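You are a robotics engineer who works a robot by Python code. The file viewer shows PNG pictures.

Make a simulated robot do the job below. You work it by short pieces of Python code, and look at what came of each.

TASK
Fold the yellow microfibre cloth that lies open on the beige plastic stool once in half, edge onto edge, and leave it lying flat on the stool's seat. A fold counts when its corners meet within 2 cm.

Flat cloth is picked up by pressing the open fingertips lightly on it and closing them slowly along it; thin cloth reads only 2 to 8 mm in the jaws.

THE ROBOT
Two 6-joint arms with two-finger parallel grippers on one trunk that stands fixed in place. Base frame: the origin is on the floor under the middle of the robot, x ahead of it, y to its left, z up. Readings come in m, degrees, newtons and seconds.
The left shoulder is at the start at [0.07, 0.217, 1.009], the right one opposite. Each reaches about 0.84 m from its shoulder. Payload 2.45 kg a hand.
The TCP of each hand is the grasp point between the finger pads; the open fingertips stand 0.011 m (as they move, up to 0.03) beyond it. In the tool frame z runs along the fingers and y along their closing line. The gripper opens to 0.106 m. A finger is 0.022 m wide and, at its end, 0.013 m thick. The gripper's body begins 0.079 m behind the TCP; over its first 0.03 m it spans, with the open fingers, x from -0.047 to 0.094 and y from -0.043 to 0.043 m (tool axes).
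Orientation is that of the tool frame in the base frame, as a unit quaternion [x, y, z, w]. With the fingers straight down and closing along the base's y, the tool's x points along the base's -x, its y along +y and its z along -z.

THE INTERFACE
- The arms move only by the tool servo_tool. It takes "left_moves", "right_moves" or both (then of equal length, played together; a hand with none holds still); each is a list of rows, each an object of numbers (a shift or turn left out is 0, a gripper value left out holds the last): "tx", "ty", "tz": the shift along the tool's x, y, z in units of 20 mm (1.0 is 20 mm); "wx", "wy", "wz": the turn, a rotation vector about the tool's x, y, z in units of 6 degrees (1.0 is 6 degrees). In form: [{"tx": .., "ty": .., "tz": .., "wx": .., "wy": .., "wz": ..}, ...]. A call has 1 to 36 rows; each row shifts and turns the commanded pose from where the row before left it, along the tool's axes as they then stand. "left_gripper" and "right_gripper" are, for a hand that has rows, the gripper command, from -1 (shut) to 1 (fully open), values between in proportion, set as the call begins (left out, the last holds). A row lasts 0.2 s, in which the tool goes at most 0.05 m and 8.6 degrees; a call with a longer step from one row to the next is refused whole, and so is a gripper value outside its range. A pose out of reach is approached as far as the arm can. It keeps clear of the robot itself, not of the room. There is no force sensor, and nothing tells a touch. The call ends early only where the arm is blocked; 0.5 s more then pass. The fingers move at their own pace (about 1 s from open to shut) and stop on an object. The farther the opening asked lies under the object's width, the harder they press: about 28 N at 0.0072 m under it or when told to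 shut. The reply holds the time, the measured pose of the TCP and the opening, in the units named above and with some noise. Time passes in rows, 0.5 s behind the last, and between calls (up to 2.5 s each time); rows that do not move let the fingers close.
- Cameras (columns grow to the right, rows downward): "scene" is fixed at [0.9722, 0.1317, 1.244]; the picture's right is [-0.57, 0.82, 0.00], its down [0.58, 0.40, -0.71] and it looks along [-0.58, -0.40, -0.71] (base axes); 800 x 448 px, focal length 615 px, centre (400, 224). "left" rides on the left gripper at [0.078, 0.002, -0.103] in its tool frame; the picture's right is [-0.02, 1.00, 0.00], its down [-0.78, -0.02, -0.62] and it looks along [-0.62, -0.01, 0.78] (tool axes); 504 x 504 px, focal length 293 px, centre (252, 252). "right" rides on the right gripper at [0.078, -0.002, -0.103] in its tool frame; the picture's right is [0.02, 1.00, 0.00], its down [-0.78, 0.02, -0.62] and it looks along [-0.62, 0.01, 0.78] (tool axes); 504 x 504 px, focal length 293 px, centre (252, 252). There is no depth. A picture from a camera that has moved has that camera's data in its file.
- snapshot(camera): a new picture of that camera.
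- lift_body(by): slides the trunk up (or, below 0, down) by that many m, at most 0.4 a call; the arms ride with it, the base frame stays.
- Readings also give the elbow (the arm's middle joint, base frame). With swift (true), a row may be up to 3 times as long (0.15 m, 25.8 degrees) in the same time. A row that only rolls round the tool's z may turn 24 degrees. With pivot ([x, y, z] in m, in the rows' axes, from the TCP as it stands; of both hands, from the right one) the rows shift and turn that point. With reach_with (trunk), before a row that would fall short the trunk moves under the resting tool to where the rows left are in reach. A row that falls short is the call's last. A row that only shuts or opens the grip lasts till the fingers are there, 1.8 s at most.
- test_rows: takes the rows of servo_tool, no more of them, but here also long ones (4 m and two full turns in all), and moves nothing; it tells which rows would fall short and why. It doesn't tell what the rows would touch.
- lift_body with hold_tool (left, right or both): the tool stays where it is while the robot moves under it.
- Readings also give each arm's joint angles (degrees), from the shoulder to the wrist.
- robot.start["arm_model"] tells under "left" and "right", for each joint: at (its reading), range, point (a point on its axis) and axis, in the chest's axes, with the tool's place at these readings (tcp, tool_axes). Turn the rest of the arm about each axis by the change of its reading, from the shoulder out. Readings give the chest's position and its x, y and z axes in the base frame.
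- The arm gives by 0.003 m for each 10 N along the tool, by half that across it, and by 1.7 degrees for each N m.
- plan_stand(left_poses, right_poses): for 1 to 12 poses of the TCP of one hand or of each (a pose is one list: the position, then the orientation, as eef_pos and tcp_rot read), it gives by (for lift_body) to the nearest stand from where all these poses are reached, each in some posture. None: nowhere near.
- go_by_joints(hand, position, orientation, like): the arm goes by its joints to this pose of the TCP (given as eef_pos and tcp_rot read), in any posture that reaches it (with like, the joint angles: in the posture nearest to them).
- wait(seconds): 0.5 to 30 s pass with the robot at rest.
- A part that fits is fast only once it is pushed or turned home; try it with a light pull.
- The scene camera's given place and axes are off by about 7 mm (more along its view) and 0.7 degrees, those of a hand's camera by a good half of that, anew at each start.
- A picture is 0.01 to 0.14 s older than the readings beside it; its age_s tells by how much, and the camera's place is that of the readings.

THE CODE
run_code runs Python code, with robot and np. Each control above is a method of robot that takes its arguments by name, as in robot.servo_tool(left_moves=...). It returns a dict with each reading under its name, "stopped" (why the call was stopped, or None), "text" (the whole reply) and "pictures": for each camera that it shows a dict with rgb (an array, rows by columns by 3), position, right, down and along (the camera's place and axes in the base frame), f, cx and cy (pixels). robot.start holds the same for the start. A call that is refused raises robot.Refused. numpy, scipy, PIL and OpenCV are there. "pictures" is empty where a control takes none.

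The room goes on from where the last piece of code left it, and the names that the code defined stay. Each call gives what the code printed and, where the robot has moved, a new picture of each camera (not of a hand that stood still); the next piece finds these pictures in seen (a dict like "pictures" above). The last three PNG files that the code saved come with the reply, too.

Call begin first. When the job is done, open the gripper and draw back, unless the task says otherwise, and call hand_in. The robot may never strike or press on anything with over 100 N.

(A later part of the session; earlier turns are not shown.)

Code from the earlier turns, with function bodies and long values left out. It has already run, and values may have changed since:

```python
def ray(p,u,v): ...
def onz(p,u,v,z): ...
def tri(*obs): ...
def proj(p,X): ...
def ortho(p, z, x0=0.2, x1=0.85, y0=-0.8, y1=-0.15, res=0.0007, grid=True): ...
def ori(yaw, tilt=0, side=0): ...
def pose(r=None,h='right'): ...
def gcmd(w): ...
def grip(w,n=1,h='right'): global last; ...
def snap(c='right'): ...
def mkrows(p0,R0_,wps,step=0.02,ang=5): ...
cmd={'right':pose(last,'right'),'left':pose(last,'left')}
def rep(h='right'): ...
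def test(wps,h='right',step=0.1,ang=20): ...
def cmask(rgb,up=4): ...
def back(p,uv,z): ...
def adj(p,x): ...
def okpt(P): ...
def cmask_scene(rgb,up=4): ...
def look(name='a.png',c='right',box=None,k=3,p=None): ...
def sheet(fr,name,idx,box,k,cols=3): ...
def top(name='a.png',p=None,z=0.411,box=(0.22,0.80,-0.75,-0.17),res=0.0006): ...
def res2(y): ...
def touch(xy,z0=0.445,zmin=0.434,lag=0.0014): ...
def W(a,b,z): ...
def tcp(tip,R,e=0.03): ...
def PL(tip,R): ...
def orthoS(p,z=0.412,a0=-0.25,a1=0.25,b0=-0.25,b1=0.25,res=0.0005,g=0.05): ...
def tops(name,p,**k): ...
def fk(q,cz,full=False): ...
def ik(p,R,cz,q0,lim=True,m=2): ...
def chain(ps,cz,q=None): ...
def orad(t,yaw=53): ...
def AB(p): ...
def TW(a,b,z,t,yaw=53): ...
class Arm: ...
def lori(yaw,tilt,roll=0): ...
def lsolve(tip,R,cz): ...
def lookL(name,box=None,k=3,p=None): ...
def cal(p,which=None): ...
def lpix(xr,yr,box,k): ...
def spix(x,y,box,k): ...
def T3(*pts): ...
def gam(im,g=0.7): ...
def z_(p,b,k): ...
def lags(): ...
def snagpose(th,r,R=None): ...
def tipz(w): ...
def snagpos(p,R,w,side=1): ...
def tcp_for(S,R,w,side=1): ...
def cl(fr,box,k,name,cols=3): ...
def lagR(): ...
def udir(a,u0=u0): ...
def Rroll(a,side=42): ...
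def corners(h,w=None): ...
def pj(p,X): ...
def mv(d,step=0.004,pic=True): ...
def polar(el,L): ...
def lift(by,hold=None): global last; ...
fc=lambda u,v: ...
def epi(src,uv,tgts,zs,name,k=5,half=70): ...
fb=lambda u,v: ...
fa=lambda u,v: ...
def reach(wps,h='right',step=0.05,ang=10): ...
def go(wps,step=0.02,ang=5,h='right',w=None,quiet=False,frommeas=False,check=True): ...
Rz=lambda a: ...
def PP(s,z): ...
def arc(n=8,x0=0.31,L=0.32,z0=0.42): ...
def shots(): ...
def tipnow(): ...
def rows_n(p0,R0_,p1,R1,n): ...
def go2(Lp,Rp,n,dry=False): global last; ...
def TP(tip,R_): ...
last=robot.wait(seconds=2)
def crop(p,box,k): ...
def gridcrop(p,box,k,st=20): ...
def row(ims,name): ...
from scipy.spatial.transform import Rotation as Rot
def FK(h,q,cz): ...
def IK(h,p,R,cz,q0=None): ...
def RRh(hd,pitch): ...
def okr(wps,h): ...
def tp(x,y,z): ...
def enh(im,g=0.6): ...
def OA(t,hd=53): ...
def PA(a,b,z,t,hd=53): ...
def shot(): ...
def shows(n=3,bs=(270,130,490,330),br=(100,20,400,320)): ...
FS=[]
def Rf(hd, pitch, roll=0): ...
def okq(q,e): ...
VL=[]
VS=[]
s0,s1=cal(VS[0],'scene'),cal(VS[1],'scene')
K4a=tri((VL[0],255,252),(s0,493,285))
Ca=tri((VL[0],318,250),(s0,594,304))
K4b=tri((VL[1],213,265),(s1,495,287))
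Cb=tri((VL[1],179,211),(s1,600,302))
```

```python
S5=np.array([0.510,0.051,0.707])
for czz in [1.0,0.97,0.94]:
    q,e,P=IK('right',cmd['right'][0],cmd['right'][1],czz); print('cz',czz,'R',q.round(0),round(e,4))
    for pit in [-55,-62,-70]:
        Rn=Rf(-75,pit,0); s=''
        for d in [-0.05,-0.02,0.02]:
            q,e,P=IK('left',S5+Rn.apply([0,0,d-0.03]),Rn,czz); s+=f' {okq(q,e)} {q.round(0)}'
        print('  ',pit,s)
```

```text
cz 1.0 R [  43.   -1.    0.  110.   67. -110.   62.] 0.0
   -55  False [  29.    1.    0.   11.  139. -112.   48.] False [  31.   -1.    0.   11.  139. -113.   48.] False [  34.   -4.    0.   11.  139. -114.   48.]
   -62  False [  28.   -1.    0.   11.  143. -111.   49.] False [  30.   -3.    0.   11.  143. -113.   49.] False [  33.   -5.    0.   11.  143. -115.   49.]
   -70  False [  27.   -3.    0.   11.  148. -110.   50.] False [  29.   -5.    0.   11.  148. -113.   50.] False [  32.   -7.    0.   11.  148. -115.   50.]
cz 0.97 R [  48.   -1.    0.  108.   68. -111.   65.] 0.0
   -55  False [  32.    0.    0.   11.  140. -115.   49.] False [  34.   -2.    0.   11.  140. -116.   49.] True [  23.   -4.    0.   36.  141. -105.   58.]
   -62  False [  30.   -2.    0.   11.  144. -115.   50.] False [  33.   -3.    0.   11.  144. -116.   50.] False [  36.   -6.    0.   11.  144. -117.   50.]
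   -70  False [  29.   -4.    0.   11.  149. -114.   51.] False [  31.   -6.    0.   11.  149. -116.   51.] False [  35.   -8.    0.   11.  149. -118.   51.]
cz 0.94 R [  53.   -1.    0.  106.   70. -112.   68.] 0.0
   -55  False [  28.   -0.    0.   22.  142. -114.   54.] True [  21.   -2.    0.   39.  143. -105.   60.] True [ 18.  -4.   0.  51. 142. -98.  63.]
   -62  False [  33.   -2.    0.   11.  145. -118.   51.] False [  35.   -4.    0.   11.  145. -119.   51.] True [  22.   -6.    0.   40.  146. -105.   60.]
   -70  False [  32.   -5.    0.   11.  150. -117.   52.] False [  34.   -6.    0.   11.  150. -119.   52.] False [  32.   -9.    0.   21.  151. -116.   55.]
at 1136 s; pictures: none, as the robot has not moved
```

```python
for czz,dx,dy in [(0.90,0,0),(0.90,-0.03,0),(0.87,-0.02,0)]:
    off=np.array([dx,dy,0])
    q,e,P=IK('right',cmd['right'][0]+off,Rf(80,25,-90),czz); print('cz',czz,dx,'R',q.round(0),round(e,4))
    for pit in [-55,-62,-70]:
        Rn=Rf(-75,pit,0); s=''
        for d in [-0.05,-0.02,0.02]:
            q,e,P=IK('left',S5+off+Rn.apply([0,0,d-0.03]),Rn,czz); s+=f' {okq(q,e)} {q.round(0)}'
        print('  ',pit,s)
```

```text
cz 0.9 0 R [  59.   -0.    0.  103.   72. -111.   71.] 0.0
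   -55  True [  17.   -0.    0.   48.  145. -102.   64.] True [ 15.  -2.   0.  56. 144. -97.  66.] True [ 14.  -5.   0.  64. 142. -91.  69.]
   -62  True [  24.   -3.    0.   34.  148. -110.   59.] True [  19.   -5.    0.   46.  148. -103.   62.] True [ 17.  -7.   0.  57. 146. -96.  66.]
   -70  False [  35.   -6.    0.   11.  151. -121.   53.] True [  27.   -8.    0.   30.  152. -113.   58.] True [  21.  -10.    0.   47.  151. -103.   62.]
cz 0.9 -0.03 R [  57.   -1.    0.  110.   74. -112.   76.] 0.0
   -55  True [   9.   -0.    0.   58.  146. -100.   65.] True [  8.  -2.   0.  65. 144. -95.  67.] True [  7.  -5.   0.  72. 141. -89.  70.]
   -62  True [  14.   -3.    0.   48.  148. -106.   62.] True [  12.   -5.    0.   57.  147. -101.   64.] True [ 10.  -8.   0.  66. 145. -94.  67.]
   -70  False [  23.   -7.    0.   32.  152. -116.   57.] True [  17.   -8.    0.   46.  152. -108.   61.] False [  13.  -11.    0.   58.  150. -100.   64.]
cz 0.87 -0.02 R [  63.   -0.    0.  105.   74. -112.   77.] 0.0
   -55  True [  9.  -0.   0.  65. 146. -95.  69.] True [  8.  -2.   0.  71. 144. -90.  71.] True [  8.  -6.   0.  77. 141. -85.  73.]
   -62  True [  13.   -4.    0.   56.  149. -101.   65.] True [ 11.  -6.   0.  63. 148. -96.  67.] True [ 10.  -8.   0.  71. 145. -90.  70.]
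   -70  True [  18.   -7.    0.   44.  153. -108.   62.] True [  15.   -9.    0.   54.  152. -102.   64.] False [ 13. -11.   0.  64. 150. -95.  67.]
at 1136 s; pictures: none, as the robot has not moved
```

```python
go([(cmd['right'][0],Rf(80,26,-90))],quiet=True,ang=1)
lift(-0.11,'both')
RLg=Rf(-75,-62,0)
def tl(x,y,z): return (S5+RLg.apply([x,y,z-0.03]),RLg)
go([tl(0,-0.025,-0.06)],h='left',step=0.012,ang=4,w=0.06)
robot.wait(seconds=6); VL=[snap('left')];VS=[snap('scene')]
go([tl(0,0.02,-0.06)],h='left',step=0.012,ang=4)
robot.wait(seconds=1); VL.append(snap('left'));VS.append(snap('scene'))
row([gridcrop(p,(150,30,370,300),3,10) for p in VL],'a.png')
row([gridcrop(p,(470,220,650,340),4,10) for p in VS],'b.png')
```

```text
lifted -0.10970000000000002 None
left pos [0.4574 0.0815 0.6901] err [-2.6  1.5  0.1] rot err [-0.3 -0.   0.4] w 0.0904 J [-1.2, 0.4, 0.0, 85.1, 140.8, -82.7, 72.1] elb [0.0966, 0.2207, 0.5915] chest 0.8902 stop None
right pos [ 0.4938 -0.0219  0.982 ] err [-6.2 -1.9  3.3] rot err [0.  0.3 0. ] w 0.0023 J [61.5, -0.6, 0.0, 103.4, 72.9, -112.6, 73.9] elb [0.3459, -0.2137, 0.7782] chest 0.8902 stop None
left pos [0.5216 0.0984 0.6281] err [-1.6124  0.1168  0.5653] rot err [-0.4 -0.1  0.1] w 0.0605 J [32.1, -2.0, 0.0, 21.1, 148.7, -115.0, 57.3] elb [0.2516, 0.2079, 0.6574] chest 0.8904 stop None
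left pos [0.4776 0.0881 0.6265] err [-2.1457  1.4637 -1.0347] rot err [-0.3 -0.   0. ] w 0.0605 J [15.5, -3.3, 0.0, 46.9, 148.9, -106.7, 61.9] elb [0.1791, 0.2008, 0.6083] chest 0.8902 stop None
at 1151 s; pictures: scene, left, a.png, b.png
```

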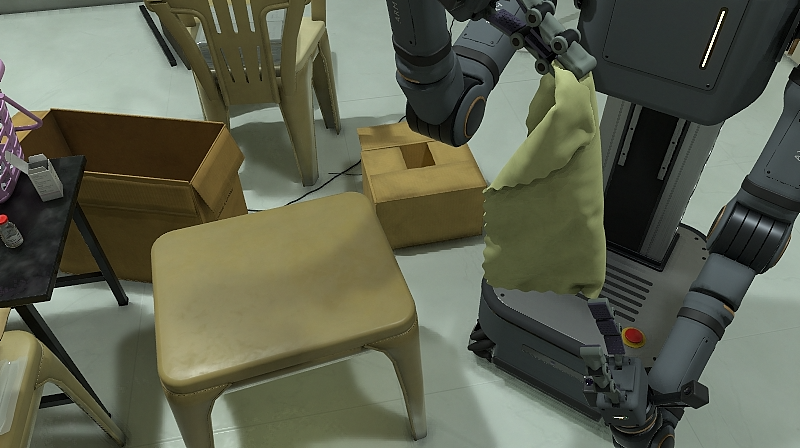

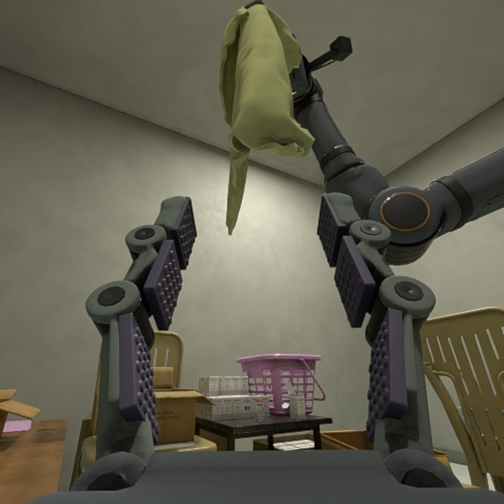

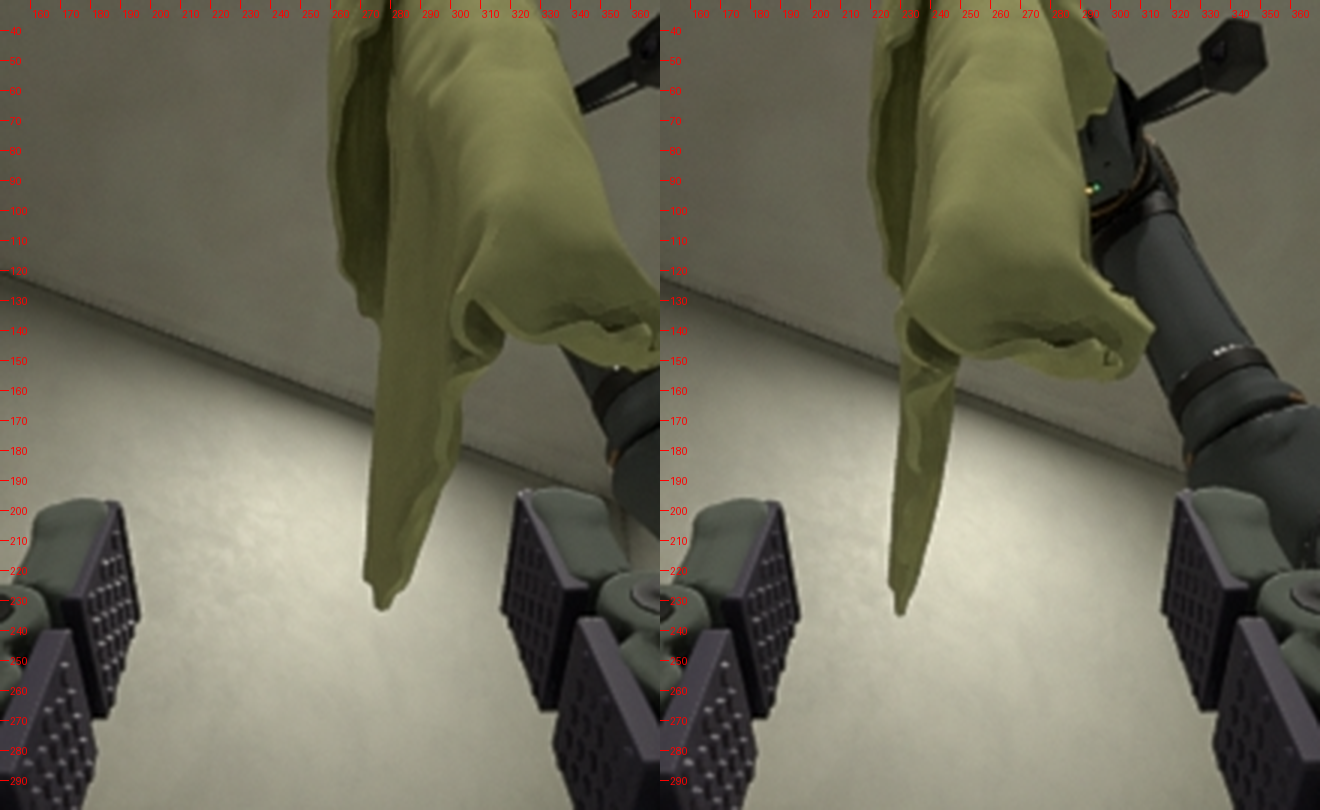

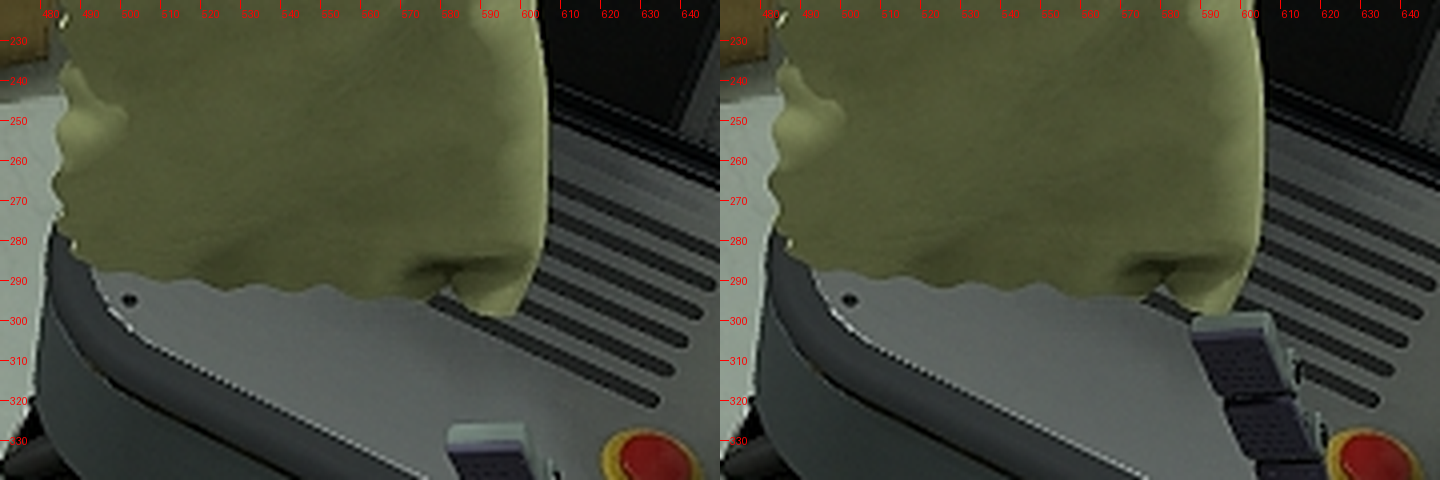

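```python
pts={'K4':[(277,233),(230,234)],'s3':[(292,202),(233,204)],'s4':[(300,183),(236,186)],'s5':[(302,163),(234,166)],'val':[(317,147),(249,152)],'rid':[(301,134),(229,137)],'w1':[(323,143),(250,149)],'w2':[(345,149),(275,154)],'K3t':[(367,146),(300,150)]}
E2={};prev=None;L=0
for k,(b,c) in pts.items():
    X_,rs=tri((VL[0],*b),(VL[1],*c)); E2[k]=X_
    if prev is not None: L+=np.linalg.norm(X_-prev)
    prev=X_
    print(k,X_.round(4),np.round(rs[0],4),'tool',RLg.inv().apply(X_-S5).round(4),'L',round(L,3), pj(cal(VS[1],'scene'),X_).round(0))
```

```text
K4 [ 0.5337 -0.034   0.7011] 0.0004 tool [-0.0807 -0.0009  0.0362] L 0 [[498. 283.]]
s3 [0.5109 0.0221 0.6958] 0.0002 tool [-0.0301  0.0067  0.0033] L 0.061 [[551. 294.]]
s4 [0.5022 0.0404 0.6979] 0.0 tool [-0.0115  0.0103 -0.0042] L 0.081 [[569. 295.]]
s5 [0.4986 0.0554 0.7025] 0.0001 tool [ 0.0042  0.0099 -0.0073] L 0.097 [[584. 296.]]
val [0.4879 0.0562 0.7117] 0.0005 tool [ 0.0117  0.02   -0.0009] L 0.111 [[590. 285.]]
rid [0.4964 0.0714 0.7117] 0.0003 tool [ 0.0227  0.0078 -0.0068] L 0.129 [[600. 296.]]
w1 [0.4842 0.0668 0.704 ] 0.0006 tool [ 0.018   0.0209 -0.0129] L 0.144 [[599. 291.]]
w2 [0.4708 0.0544 0.7071] 0.0004 tool [ 0.0119  0.037  -0.0063] L 0.162 [[593. 277.]]
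K3t [0.4553 0.0434 0.7158] 0.0002 tool [0.0102 0.0548 0.0046] L 0.183 [[591. 260.]]
at 1151 s; pictures: none, as the robot has not moved
```

```python
go([tl(-0.008,0.009,-0.04)],h='left',step=0.01,quiet=True,w=0.028)
grip(0.028,1,'left')
fr=[];fs=[]
for x,z in [(-0.008,-0.015),(-0.007,0.005),(-0.002,0.016)]:
    go([tl(x,0.009,z)],h='left',step=0.005,quiet=True); robot.wait(seconds=0.5); fr.append(snap('left')); fs.append(snap('scene'))
rep('left')
row([gridcrop(p,(190,110,350,330),3,10) for p in fr],'a.png')
row([gridcrop(p,(520,240,640,340),4,10) for p in fs],'b.png')
```

```text
left pos [0.4973 0.0545 0.6943] err [-2.7626  1.1864  0.6002] rot err [-0.3 -0.   0. ] w 0.0285 J [12.8, -7.9, 0.0, 63.1, 145.8, -94.0, 67.2] elb [0.1619, 0.1755, 0.6093] chest 0.8902 stop None
at 1158 s; pictures: scene, left, a.png, b.png
```

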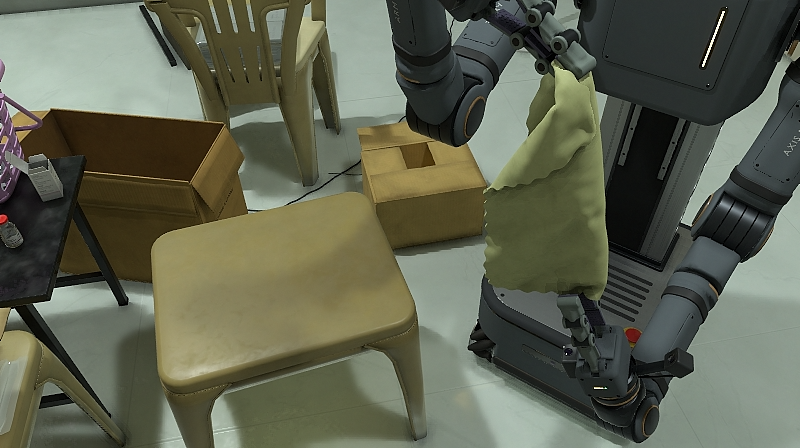

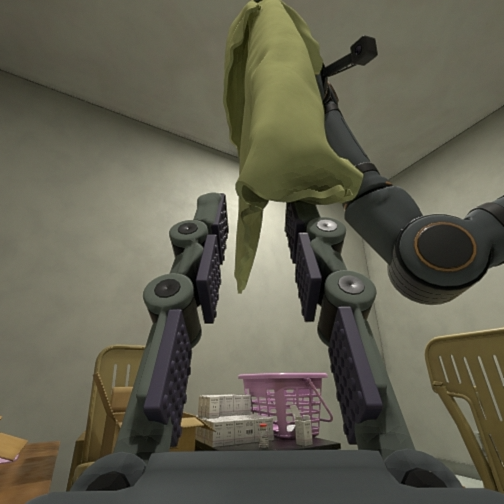

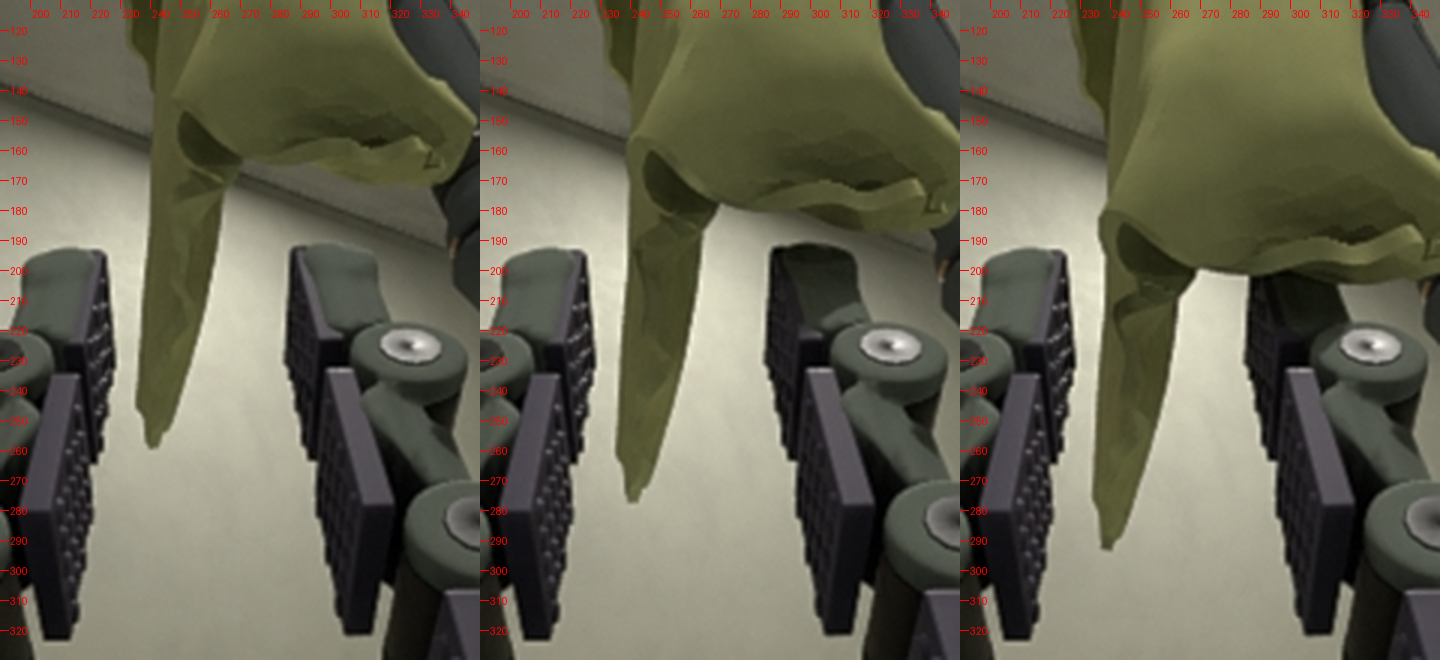

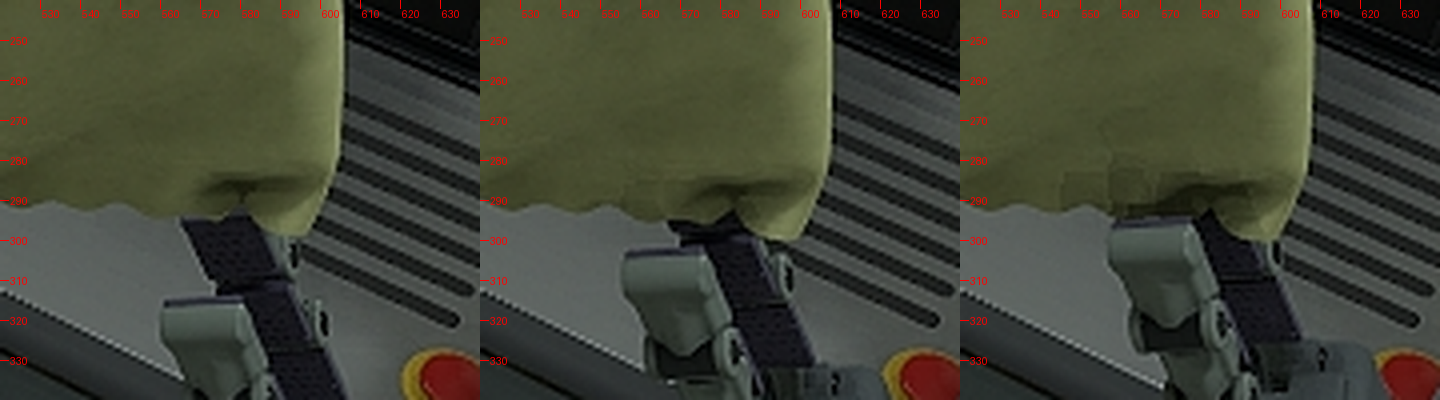

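```python
for p in fr: print([(k,pj(p,E2[k]).round(0).tolist()) for k in ['K4','s4','s5','val','rid']])
cs=cal(fs[-1],'scene'); print(pj(cs,corners('left')).round(1), corners('left'))
pm,Rm_=pose(last,'left')
for n,l,s in [('rid',(237,186),(597,300)),('s5',(244,217),(577,295)),('K4',(239,292),(495,286))]:
    X_,rs=tri((fr[-1],*l),(cs,*s)); print(n,X_,np.round(rs,4),Rm_.inv().apply(X_-pm).round(4))
```

```text
[('K4', [[240.0, 257.0]]), ('s4', [[251.0, 207.0]]), ('s5', [[250.0, 184.0]]), ('val', [[269.0, 165.0]]), ('rid', [[245.0, 148.0]])]
[('K4', [[239.0, 276.0]]), ('s4', [[251.0, 230.0]]), ('s5', [[250.0, 206.0]]), ('val', [[271.0, 185.0]]), ('rid', [[244.0, 168.0]])]
[('K4', [[238.0, 291.0]]), ('s4', [[250.0, 250.0]]), ('s5', [[248.0, 227.0]]), ('val', [[270.0, 205.0]]), ('rid', [[242.0, 189.0]])]
[[585.5 271.2]
 [566.1 273. ]
 [582.3 290.2]
 [562.4 291.7]] [[0.4847 0.0468 0.726 ]
 [0.4897 0.028  0.7158]
 [0.5122 0.0542 0.726 ]
 [0.5172 0.0353 0.7157]]
rid [0.5005 0.0712 0.7118] [0.0027 0.0027] [ 0.0217 -0.0073  0.0084]
s5 [0.5042 0.0497 0.7098] [0.0026 0.0026] [ 0.0015 -0.0054  0.0167]
K4 [ 0.535  -0.0357  0.6991] [0.0021 0.0021] [-0.0836 -0.013   0.0493]
at 1158 s; pictures: none, as the robot has not moved
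```

```python
go([tl(-0.001,0.005,0.022)],h='left',step=0.004,quiet=True)
fr=[];fs=[]
for w in [0.016,0.008,0.0]:
    grip(w,2,'left'); fr.append(snap('left')); fs.append(snap('scene')); print(last['left_gripper_width'])
rep('left');rep('right')
row([gridcrop(p,(190,110,350,330),3,10) for p in fr],'a.png')
row([gridcrop(p,(520,240,640,340),4,10) for p in fs],'b.png')
```

```text
0.0165
0.008
0.0017
left pos [0.5031 0.0546 0.6997] err [-1.3268  2.1192  0.2331] rot err [-0.5 -0.5 -0. ] w 0.0017 J [13.8, -8.0, 0.0, 62.9, 145.9, -93.6, 67.4] elb [0.1674, 0.174, 0.6121] chest 0.8902 stop None
right pos [ 0.4951 -0.0225  0.9821] err [-4.9 -2.5  3.4] rot err [0.  0.1 0.1] w 0.0023 J [61.6, -0.5, 0.0, 103.5, 73.0, -112.6, 74.0] elb [0.3448, -0.2121, 0.7739] chest 0.8902 stop None
at 1163 s; pictures: scene, left, a.png, b.png
```

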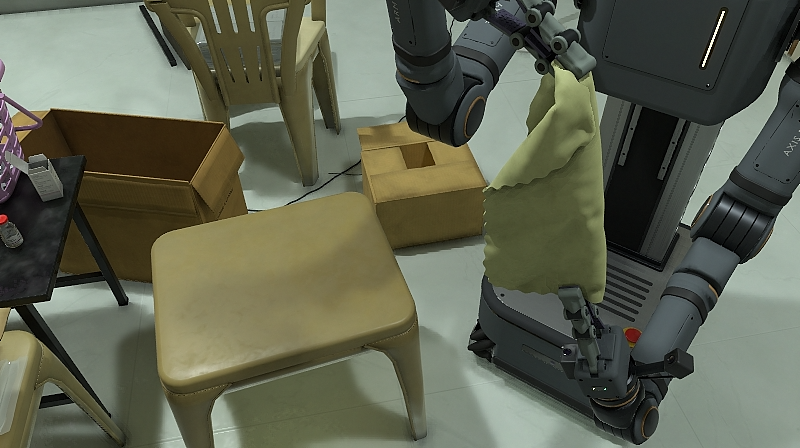

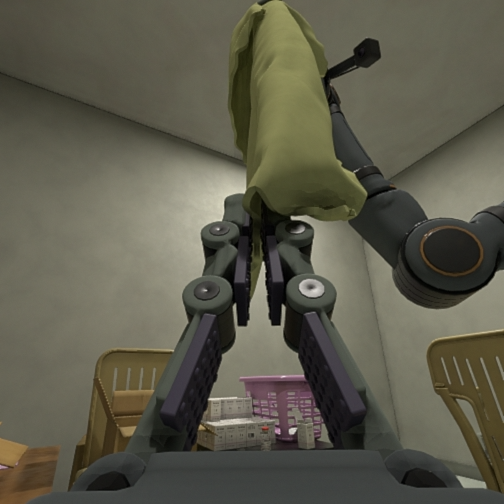

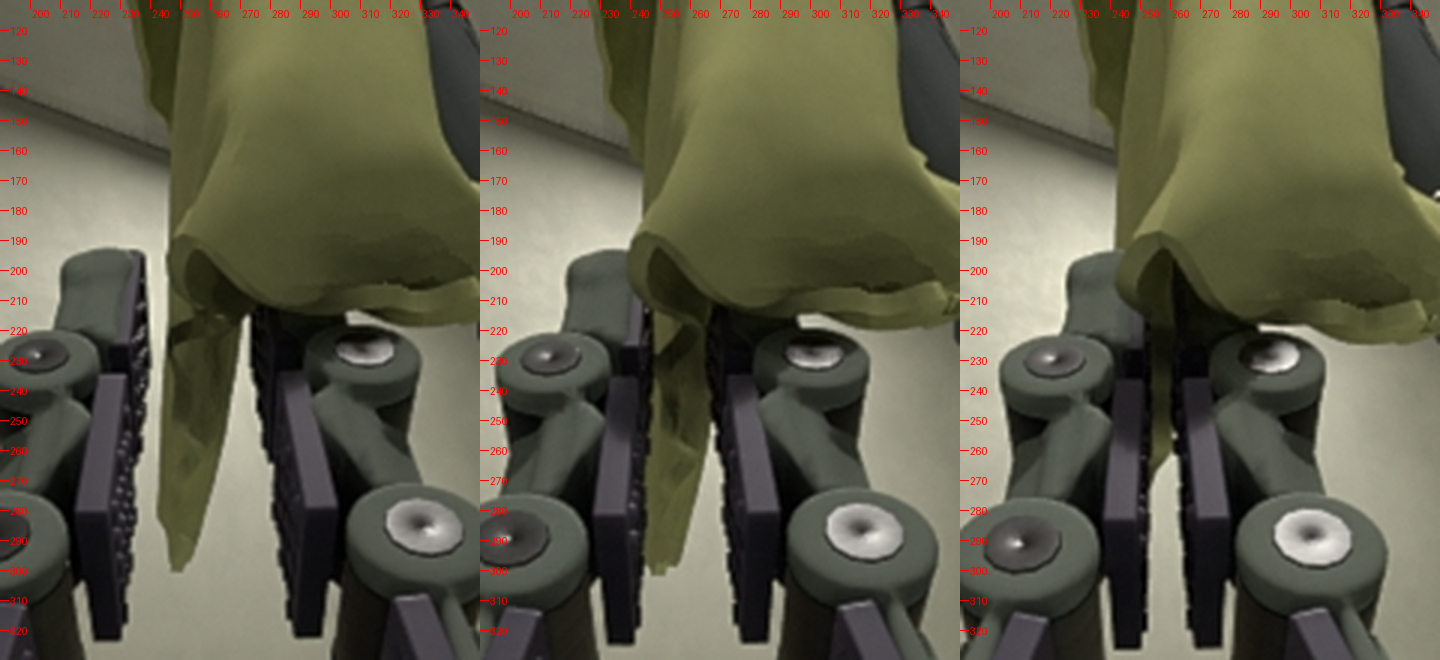

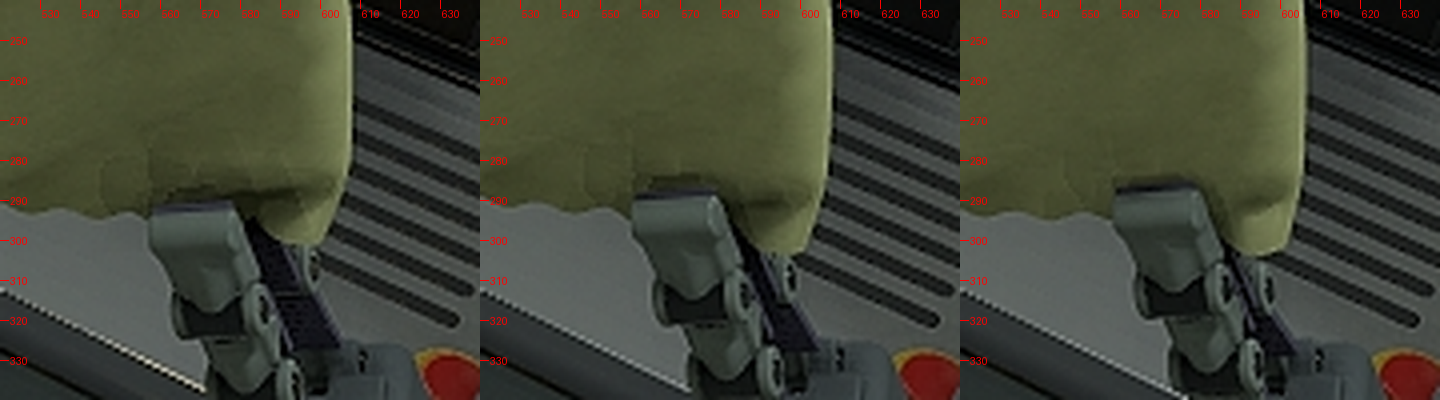

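```python
from scipy.spatial.transform import Slerp
def tipof(h): p,R_=cmd[h]; return p+R_.apply([0,0,0.03])
def mtip(h): p,R_=pose(last,h); return np.array(p)+R_.apply([0,0,0.03])
TL0,TR0=tipof('left'),tipof('right'); D0=np.linalg.norm(TR0-TL0); print(TL0,TR0,D0,np.linalg.norm(mtip('left')-mtip('right')))
def slerp(Ra,Rb,s): return Slerp([0,1],Rot.concatenate([Ra,Rb]))(s)
def plan2(TL1,u1,D1,RL1,RR1,n):
    TL0,TR0=tipof('left'),tipof('right'); D0=np.linalg.norm(TR0-TL0); u0=(TR0-TL0)/D0
    u1=np.array(u1,float); u1/=np.linalg.norm(u1); ax=np.cross(u0,u1); an=np.arctan2(np.linalg.norm(ax),u0@u1); ax=ax/(np.linalg.norm(ax)+1e-12)
    out=[]
    for s in np.linspace(0,1,n+1)[1:]:
        u=Rot.from_rotvec(ax*an*s).apply(u0); TL=TL0+(np.array(TL1)-TL0)*s; TR=TL+u*(D0+(D1-D0)*s)
        Ra=slerp(cmd['left'][1],RL1,s); Rb=slerp(cmd['right'][1],RR1,s)
        out.append(((TL-Ra.apply([0,0,0.03]),Ra),(TR-Rb.apply([0,0,0.03]),Rb)))
    return out
def chk(pl_,cz=None):
    cz=cz or last['chest position'][2]; qa=qb=None
    for L_,R_ in pl_:
        qa,ea_,_=IK('left',*L_,cz,qa); qb,eb_,_=IK('right',*R_,cz,qb); print(okq(qa,ea_),qa.round(0),okq(qb,eb_),qb.round(0))
P1=plan2([0.49,-0.02,0.66],[-0.05,-1,0],D0-0.008,Rf(-85,15,20),Rf(82,15,-75),8); chk(P1)
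```

```text
[0.5081 0.0389 0.726 ] [0.5047 0.0066 0.9655] 0.24178765559646773 0.24553566414579514
True [ 13.  -5.   0.  66. 139. -91.  68.] True [  57.   11.    0.  104.   84. -107.   73.]
True [ 12.  -2.   0.  71. 132. -88.  71.] True [  50.   24.    0.  106.   95. -101.   70.]
True [ 11.   1.   0.  77. 124. -86.  74.] True [ 42.  37.   0. 106. 106. -94.  63.]
True [ 11.   3.   0.  83. 116. -84.  78.] True [ 32.  47.   0. 104. 116. -88.  53.]
True [ 11.   4.   0.  88. 107. -83.  82.] True [ 23.  55.   0. 101. 124. -84.  43.]
True [ 11.   4.   0.  94.  97. -84.  87.] True [ 15.  58.   0.  97. 128. -82.  34.]
True [ 12.   3.   0.  99.  86. -87.  93.] True [ 10.  56.   0.  92. 129. -84.  27.]
True [ 13.   0.   0. 103.  74. -92.  97.] True [  8.  52.   0.  86. 126. -87.  21.]
at 1163 s; pictures: none, as the robot has not moved
```

```python
p,R_=cmd['right']; go([(p+np.array([0,0,-0.008]),R_)],quiet=True,step=0.004)
D0=np.linalg.norm(tipof('left')-tipof('right'))
P1=plan2([0.49,-0.02,0.66],[-0.05,-1,0],D0,Rf(-85,15,20),Rf(82,15,-75),6)
import io,contextlib
for L_,R_ in P1:
    with contextlib.redirect_stdout(io.StringIO()): go2(L_,R_,8)
    print(round(np.linalg.norm(mtip('left')-mtip('right')),4),last['left_gripper_width'],last['right_gripper_width'],last['stopped'])
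rep('left');rep('right')
shot()
row([gridcrop(FS[-1],(330,130,620,360),3)],'a.png')
```

```text
0.2392 0.0023 0.0023 None
0.2376 0.001 0.0023 None
0.2388 0.003 0.0023 None
0.2368 0.0053 0.0023 None
0.239 0.0043 0.0023 None
0.2379 0.0016 0.0023 None
left pos [0.4878 0.0096 0.6686] err [0.3256 0.7325 0.8354] rot err [-0.5  0.   0.5] w 0.0016 J [12.5, 0.8, 0.0, 104.1, 75.4, -91.6, 97.0] elb [0.1631, 0.2224, 0.6049] chest 0.89 stop None
right pos [ 0.4686 -0.2852  0.6719] err [-5.6885 -2.9333  4.1354] rot err [ 0.1 -0.1  0.1] w 0.0023 J [5.6, 54.6, 0.0, 88.3, 128.9, -84.9, 21.0] elb [0.1154, -0.4601, 0.7217] chest 0.89 stop None
at 1184 s; pictures: scene, right, left, a.png
```

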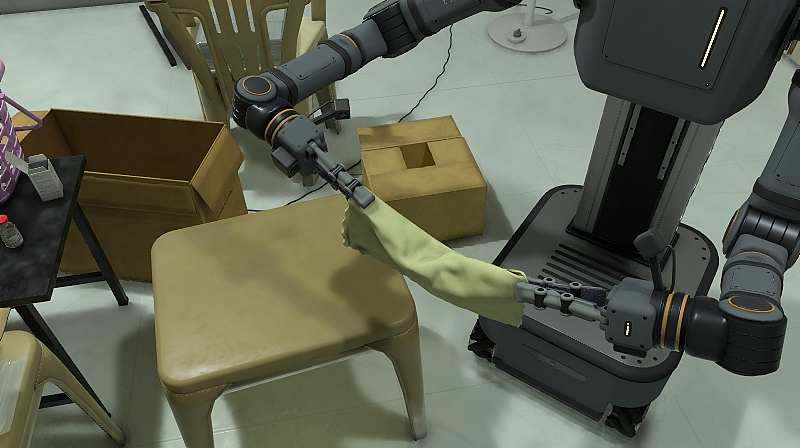

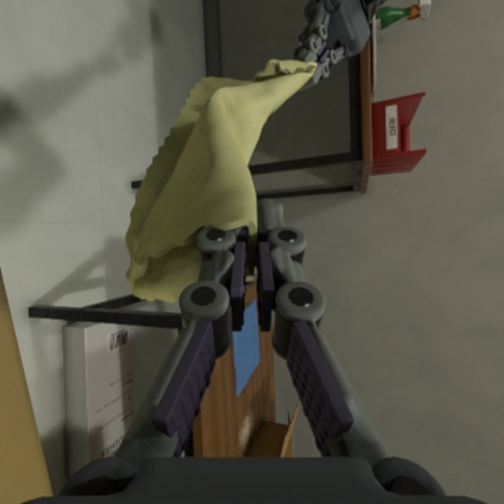

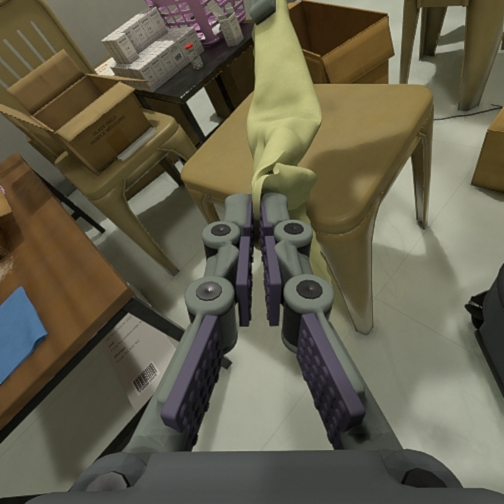

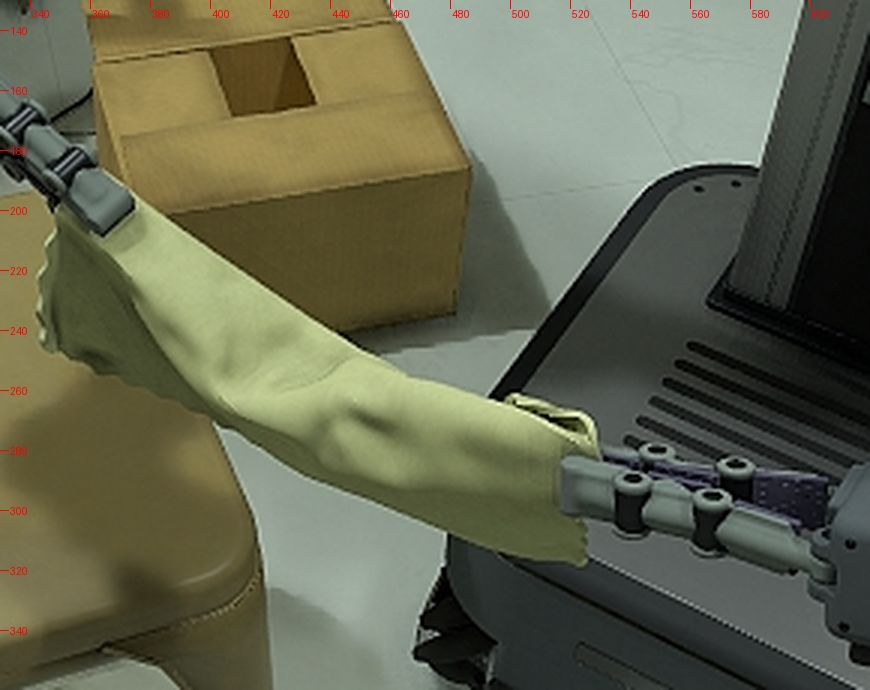

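```python
def quiet2(L_,R_,n):
    with contextlib.redirect_stdout(io.StringIO()): go2(L_,R_,n)
def stat(): print('D',round(np.linalg.norm(mtip('left')-mtip('right')),4),'cmdD',round(np.linalg.norm(tipof('left')-tipof('right')),4),'w',last['left_gripper_width'],last['right_gripper_width'],last['stopped'])
FS=[];FR=[];FL=[]
for k in range(3):
    p,R_=cmd['right']; go([(p+np.array([0,-0.004,0]),R_)],quiet=True,step=0.002); stat(); shot()
row([gridcrop(p,(330,170,560,340),2) for p in FS],'a.png')
row([gridcrop(p,(100,30,360,320),2) for p in FR],'b.png')
row([gridcrop(p,(200,0,380,300),2) for p in FL],'c.png')
```

```text
D 0.2408 cmdD 0.2379 w 0.0013 0.0023 None
D 0.2453 cmdD 0.2419 w 0.0009 0.0023 None
D 0.2501 cmdD 0.2458 w 0.001 0.0023 None
at 1191 s; pictures: scene, right, a.png, b.png, c.png
```

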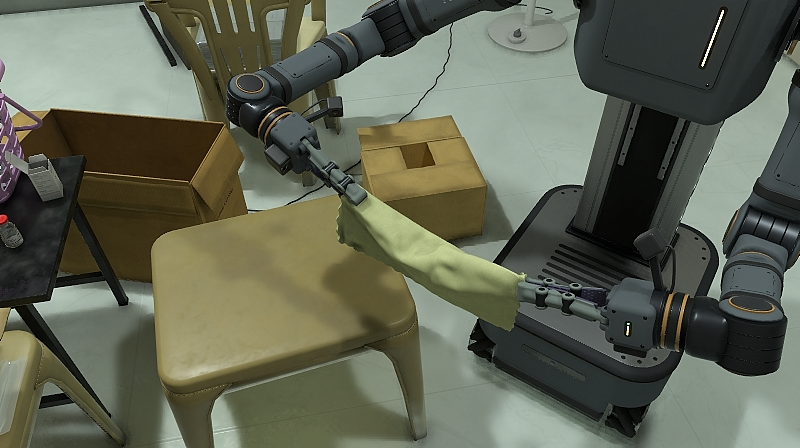

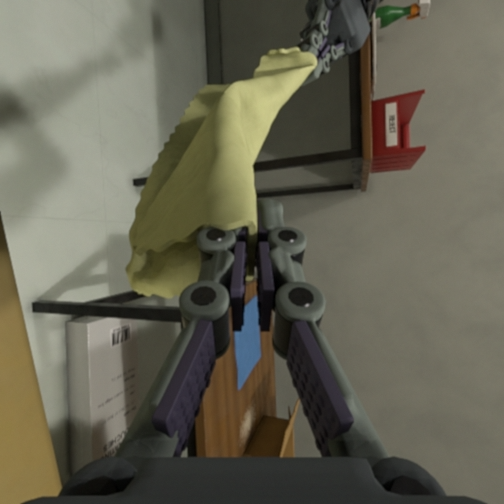

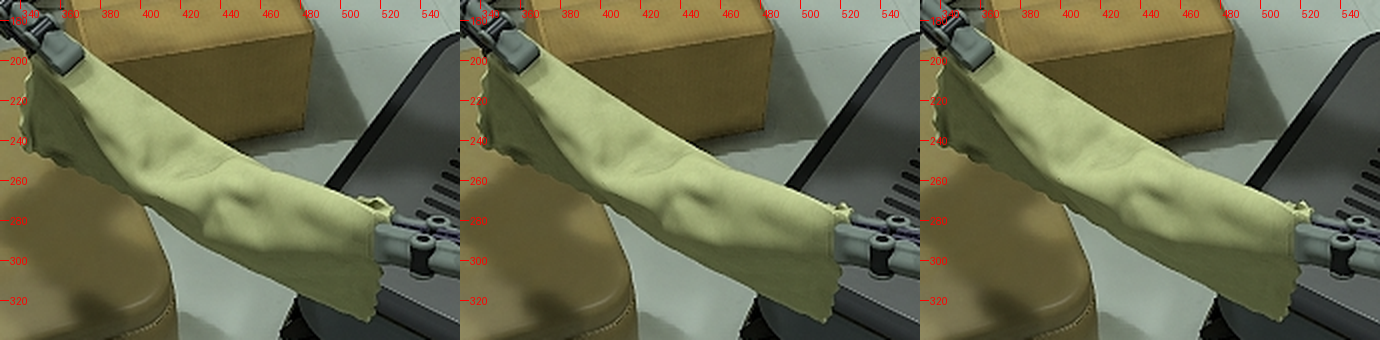

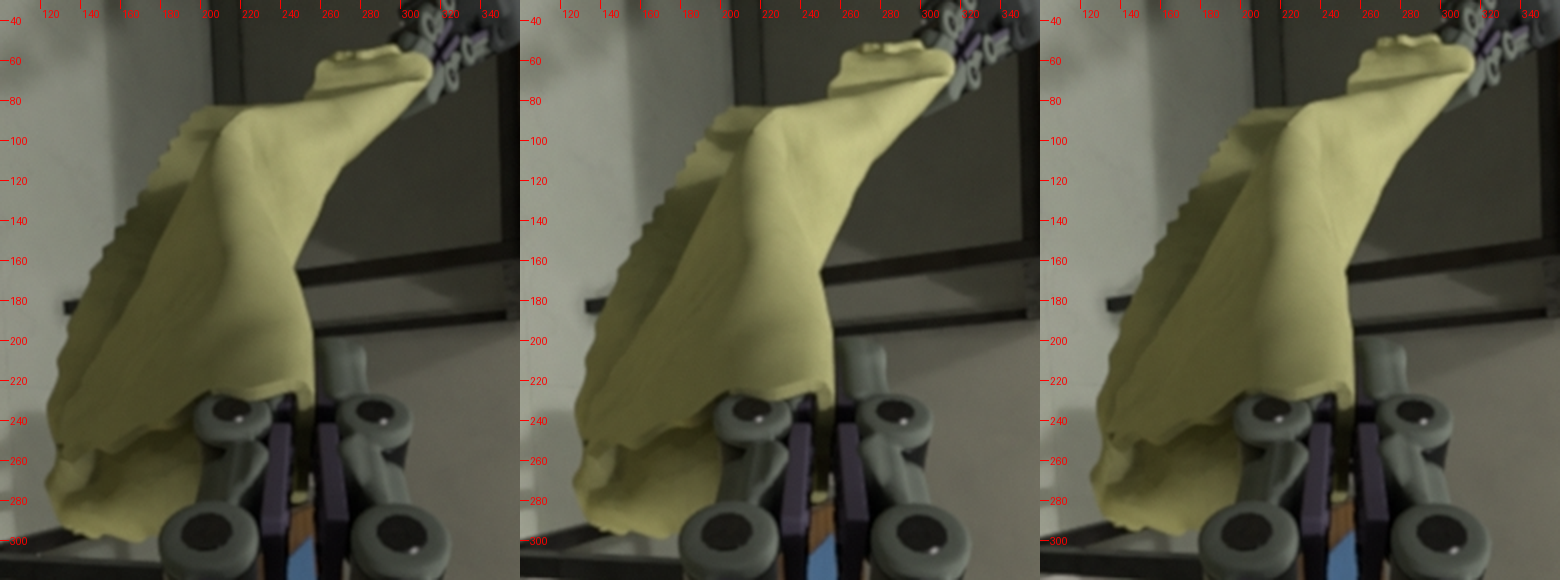

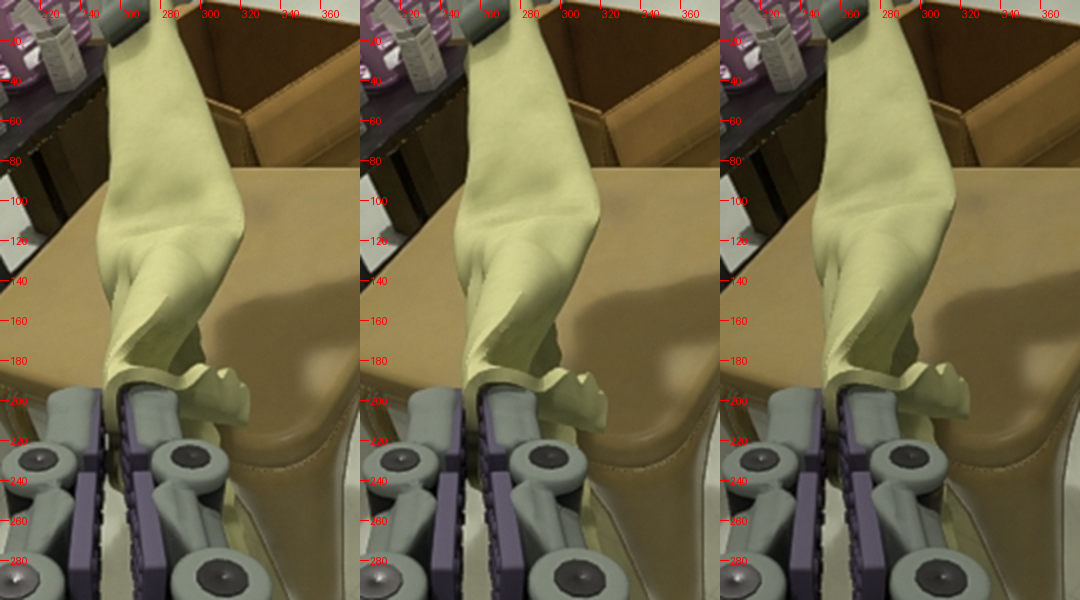

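```python
row([enh(gridcrop(FL[-1],(215,160,335,290),7,10),0.7),gridcrop(FS[-1],(490,255,560,335),10,10)],'a.png')
print(pj(cal(FS[-1],'scene'),corners('left')).round(1))
pm,Rm_=pose(last,'left')
print(pj(FL[-1],np.array([pm+Rm_.apply([x,0,z]) for x,z in [(0.011,0.03),(-0.011,0.03),(0.011,0.015),(-0.011,0.015),(0.011,0.005)]])).round(0))
```

```text
[[521.8 278.1]
 [521.5 294.3]
 [521.5 278.4]
 [521.2 294.6]]
[[248. 189.]
 [250. 225.]
 [248. 203.]
 [249. 242.]
 [248. 215.]]
at 1191 s; pictures: a.png
```

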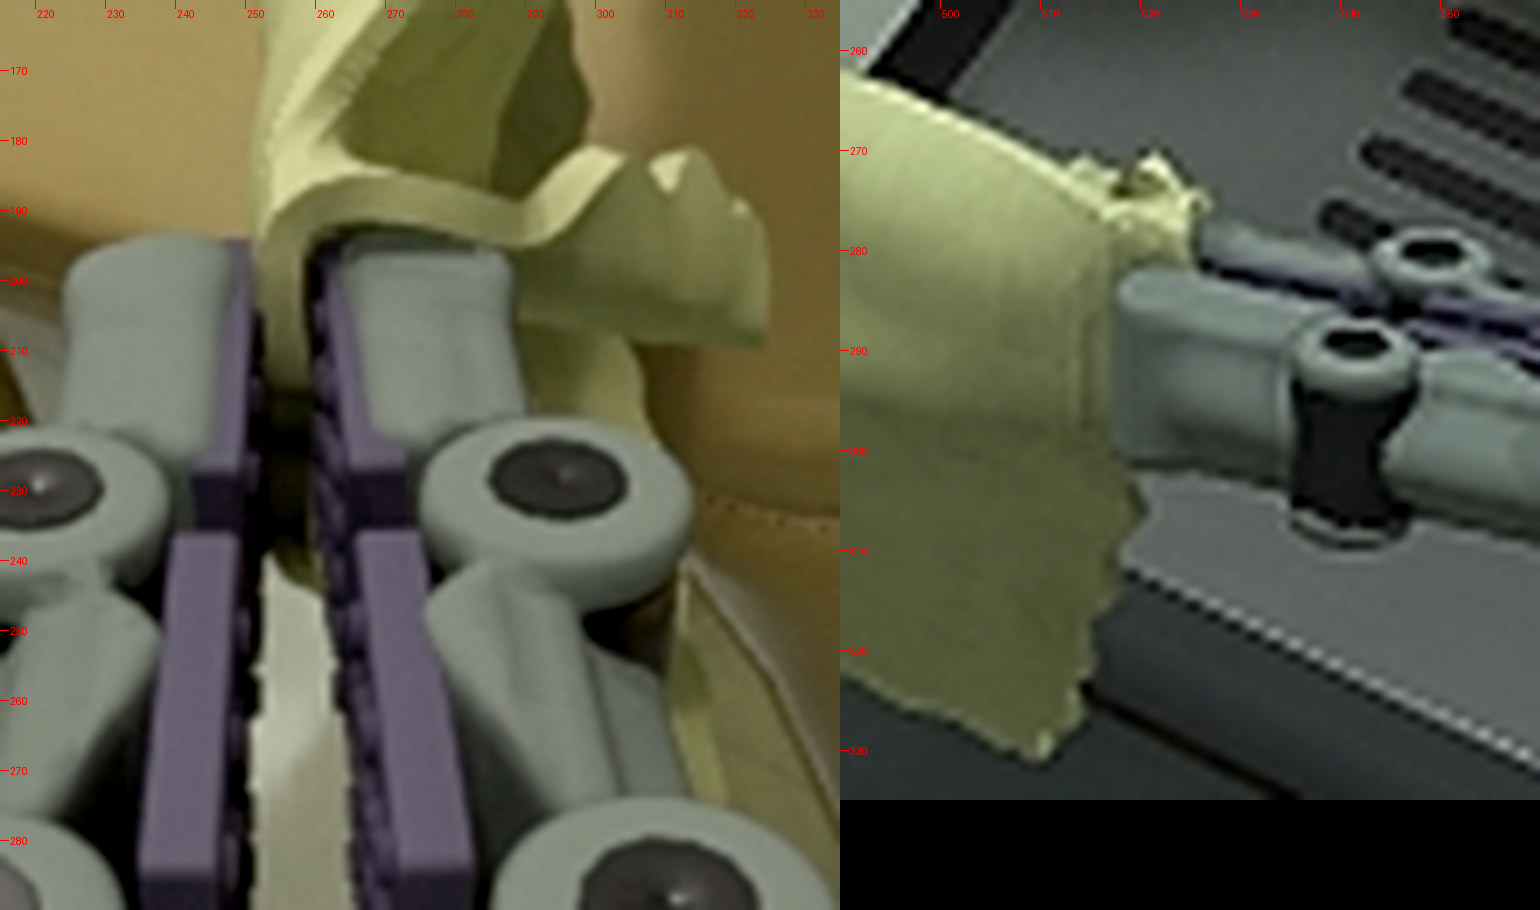

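```python
row([gridcrop(FR[-1],(180,20,350,150),7,10)],'a.png')
for l,r_ in [((322,189),(270,52)),((314,182),(279,49)),((301,182),(292,48)),((324,209),(258,62))]:
    X_,rs=tri((FL[-1],*l),(cal(FR[-1],'right'),*r_)); print(X_,np.round(rs,4),Rm_.inv().apply(X_-pm).round(3))
```

```text
[ 0.4558 -0.0465  0.636 ] [0.0031 0.0031] [-0.005  0.041  0.059]
[ 0.4576 -0.0441  0.6447] [0.0014 0.0014] [0.002 0.037 0.055]
[ 0.4628 -0.0345  0.6555] [0.0003 0.0003] [0.008 0.028 0.044]
[ 0.4597 -0.0443  0.6215] [0.0053 0.0053] [-0.02   0.042  0.061]
at 1191 s; pictures: a.png
```

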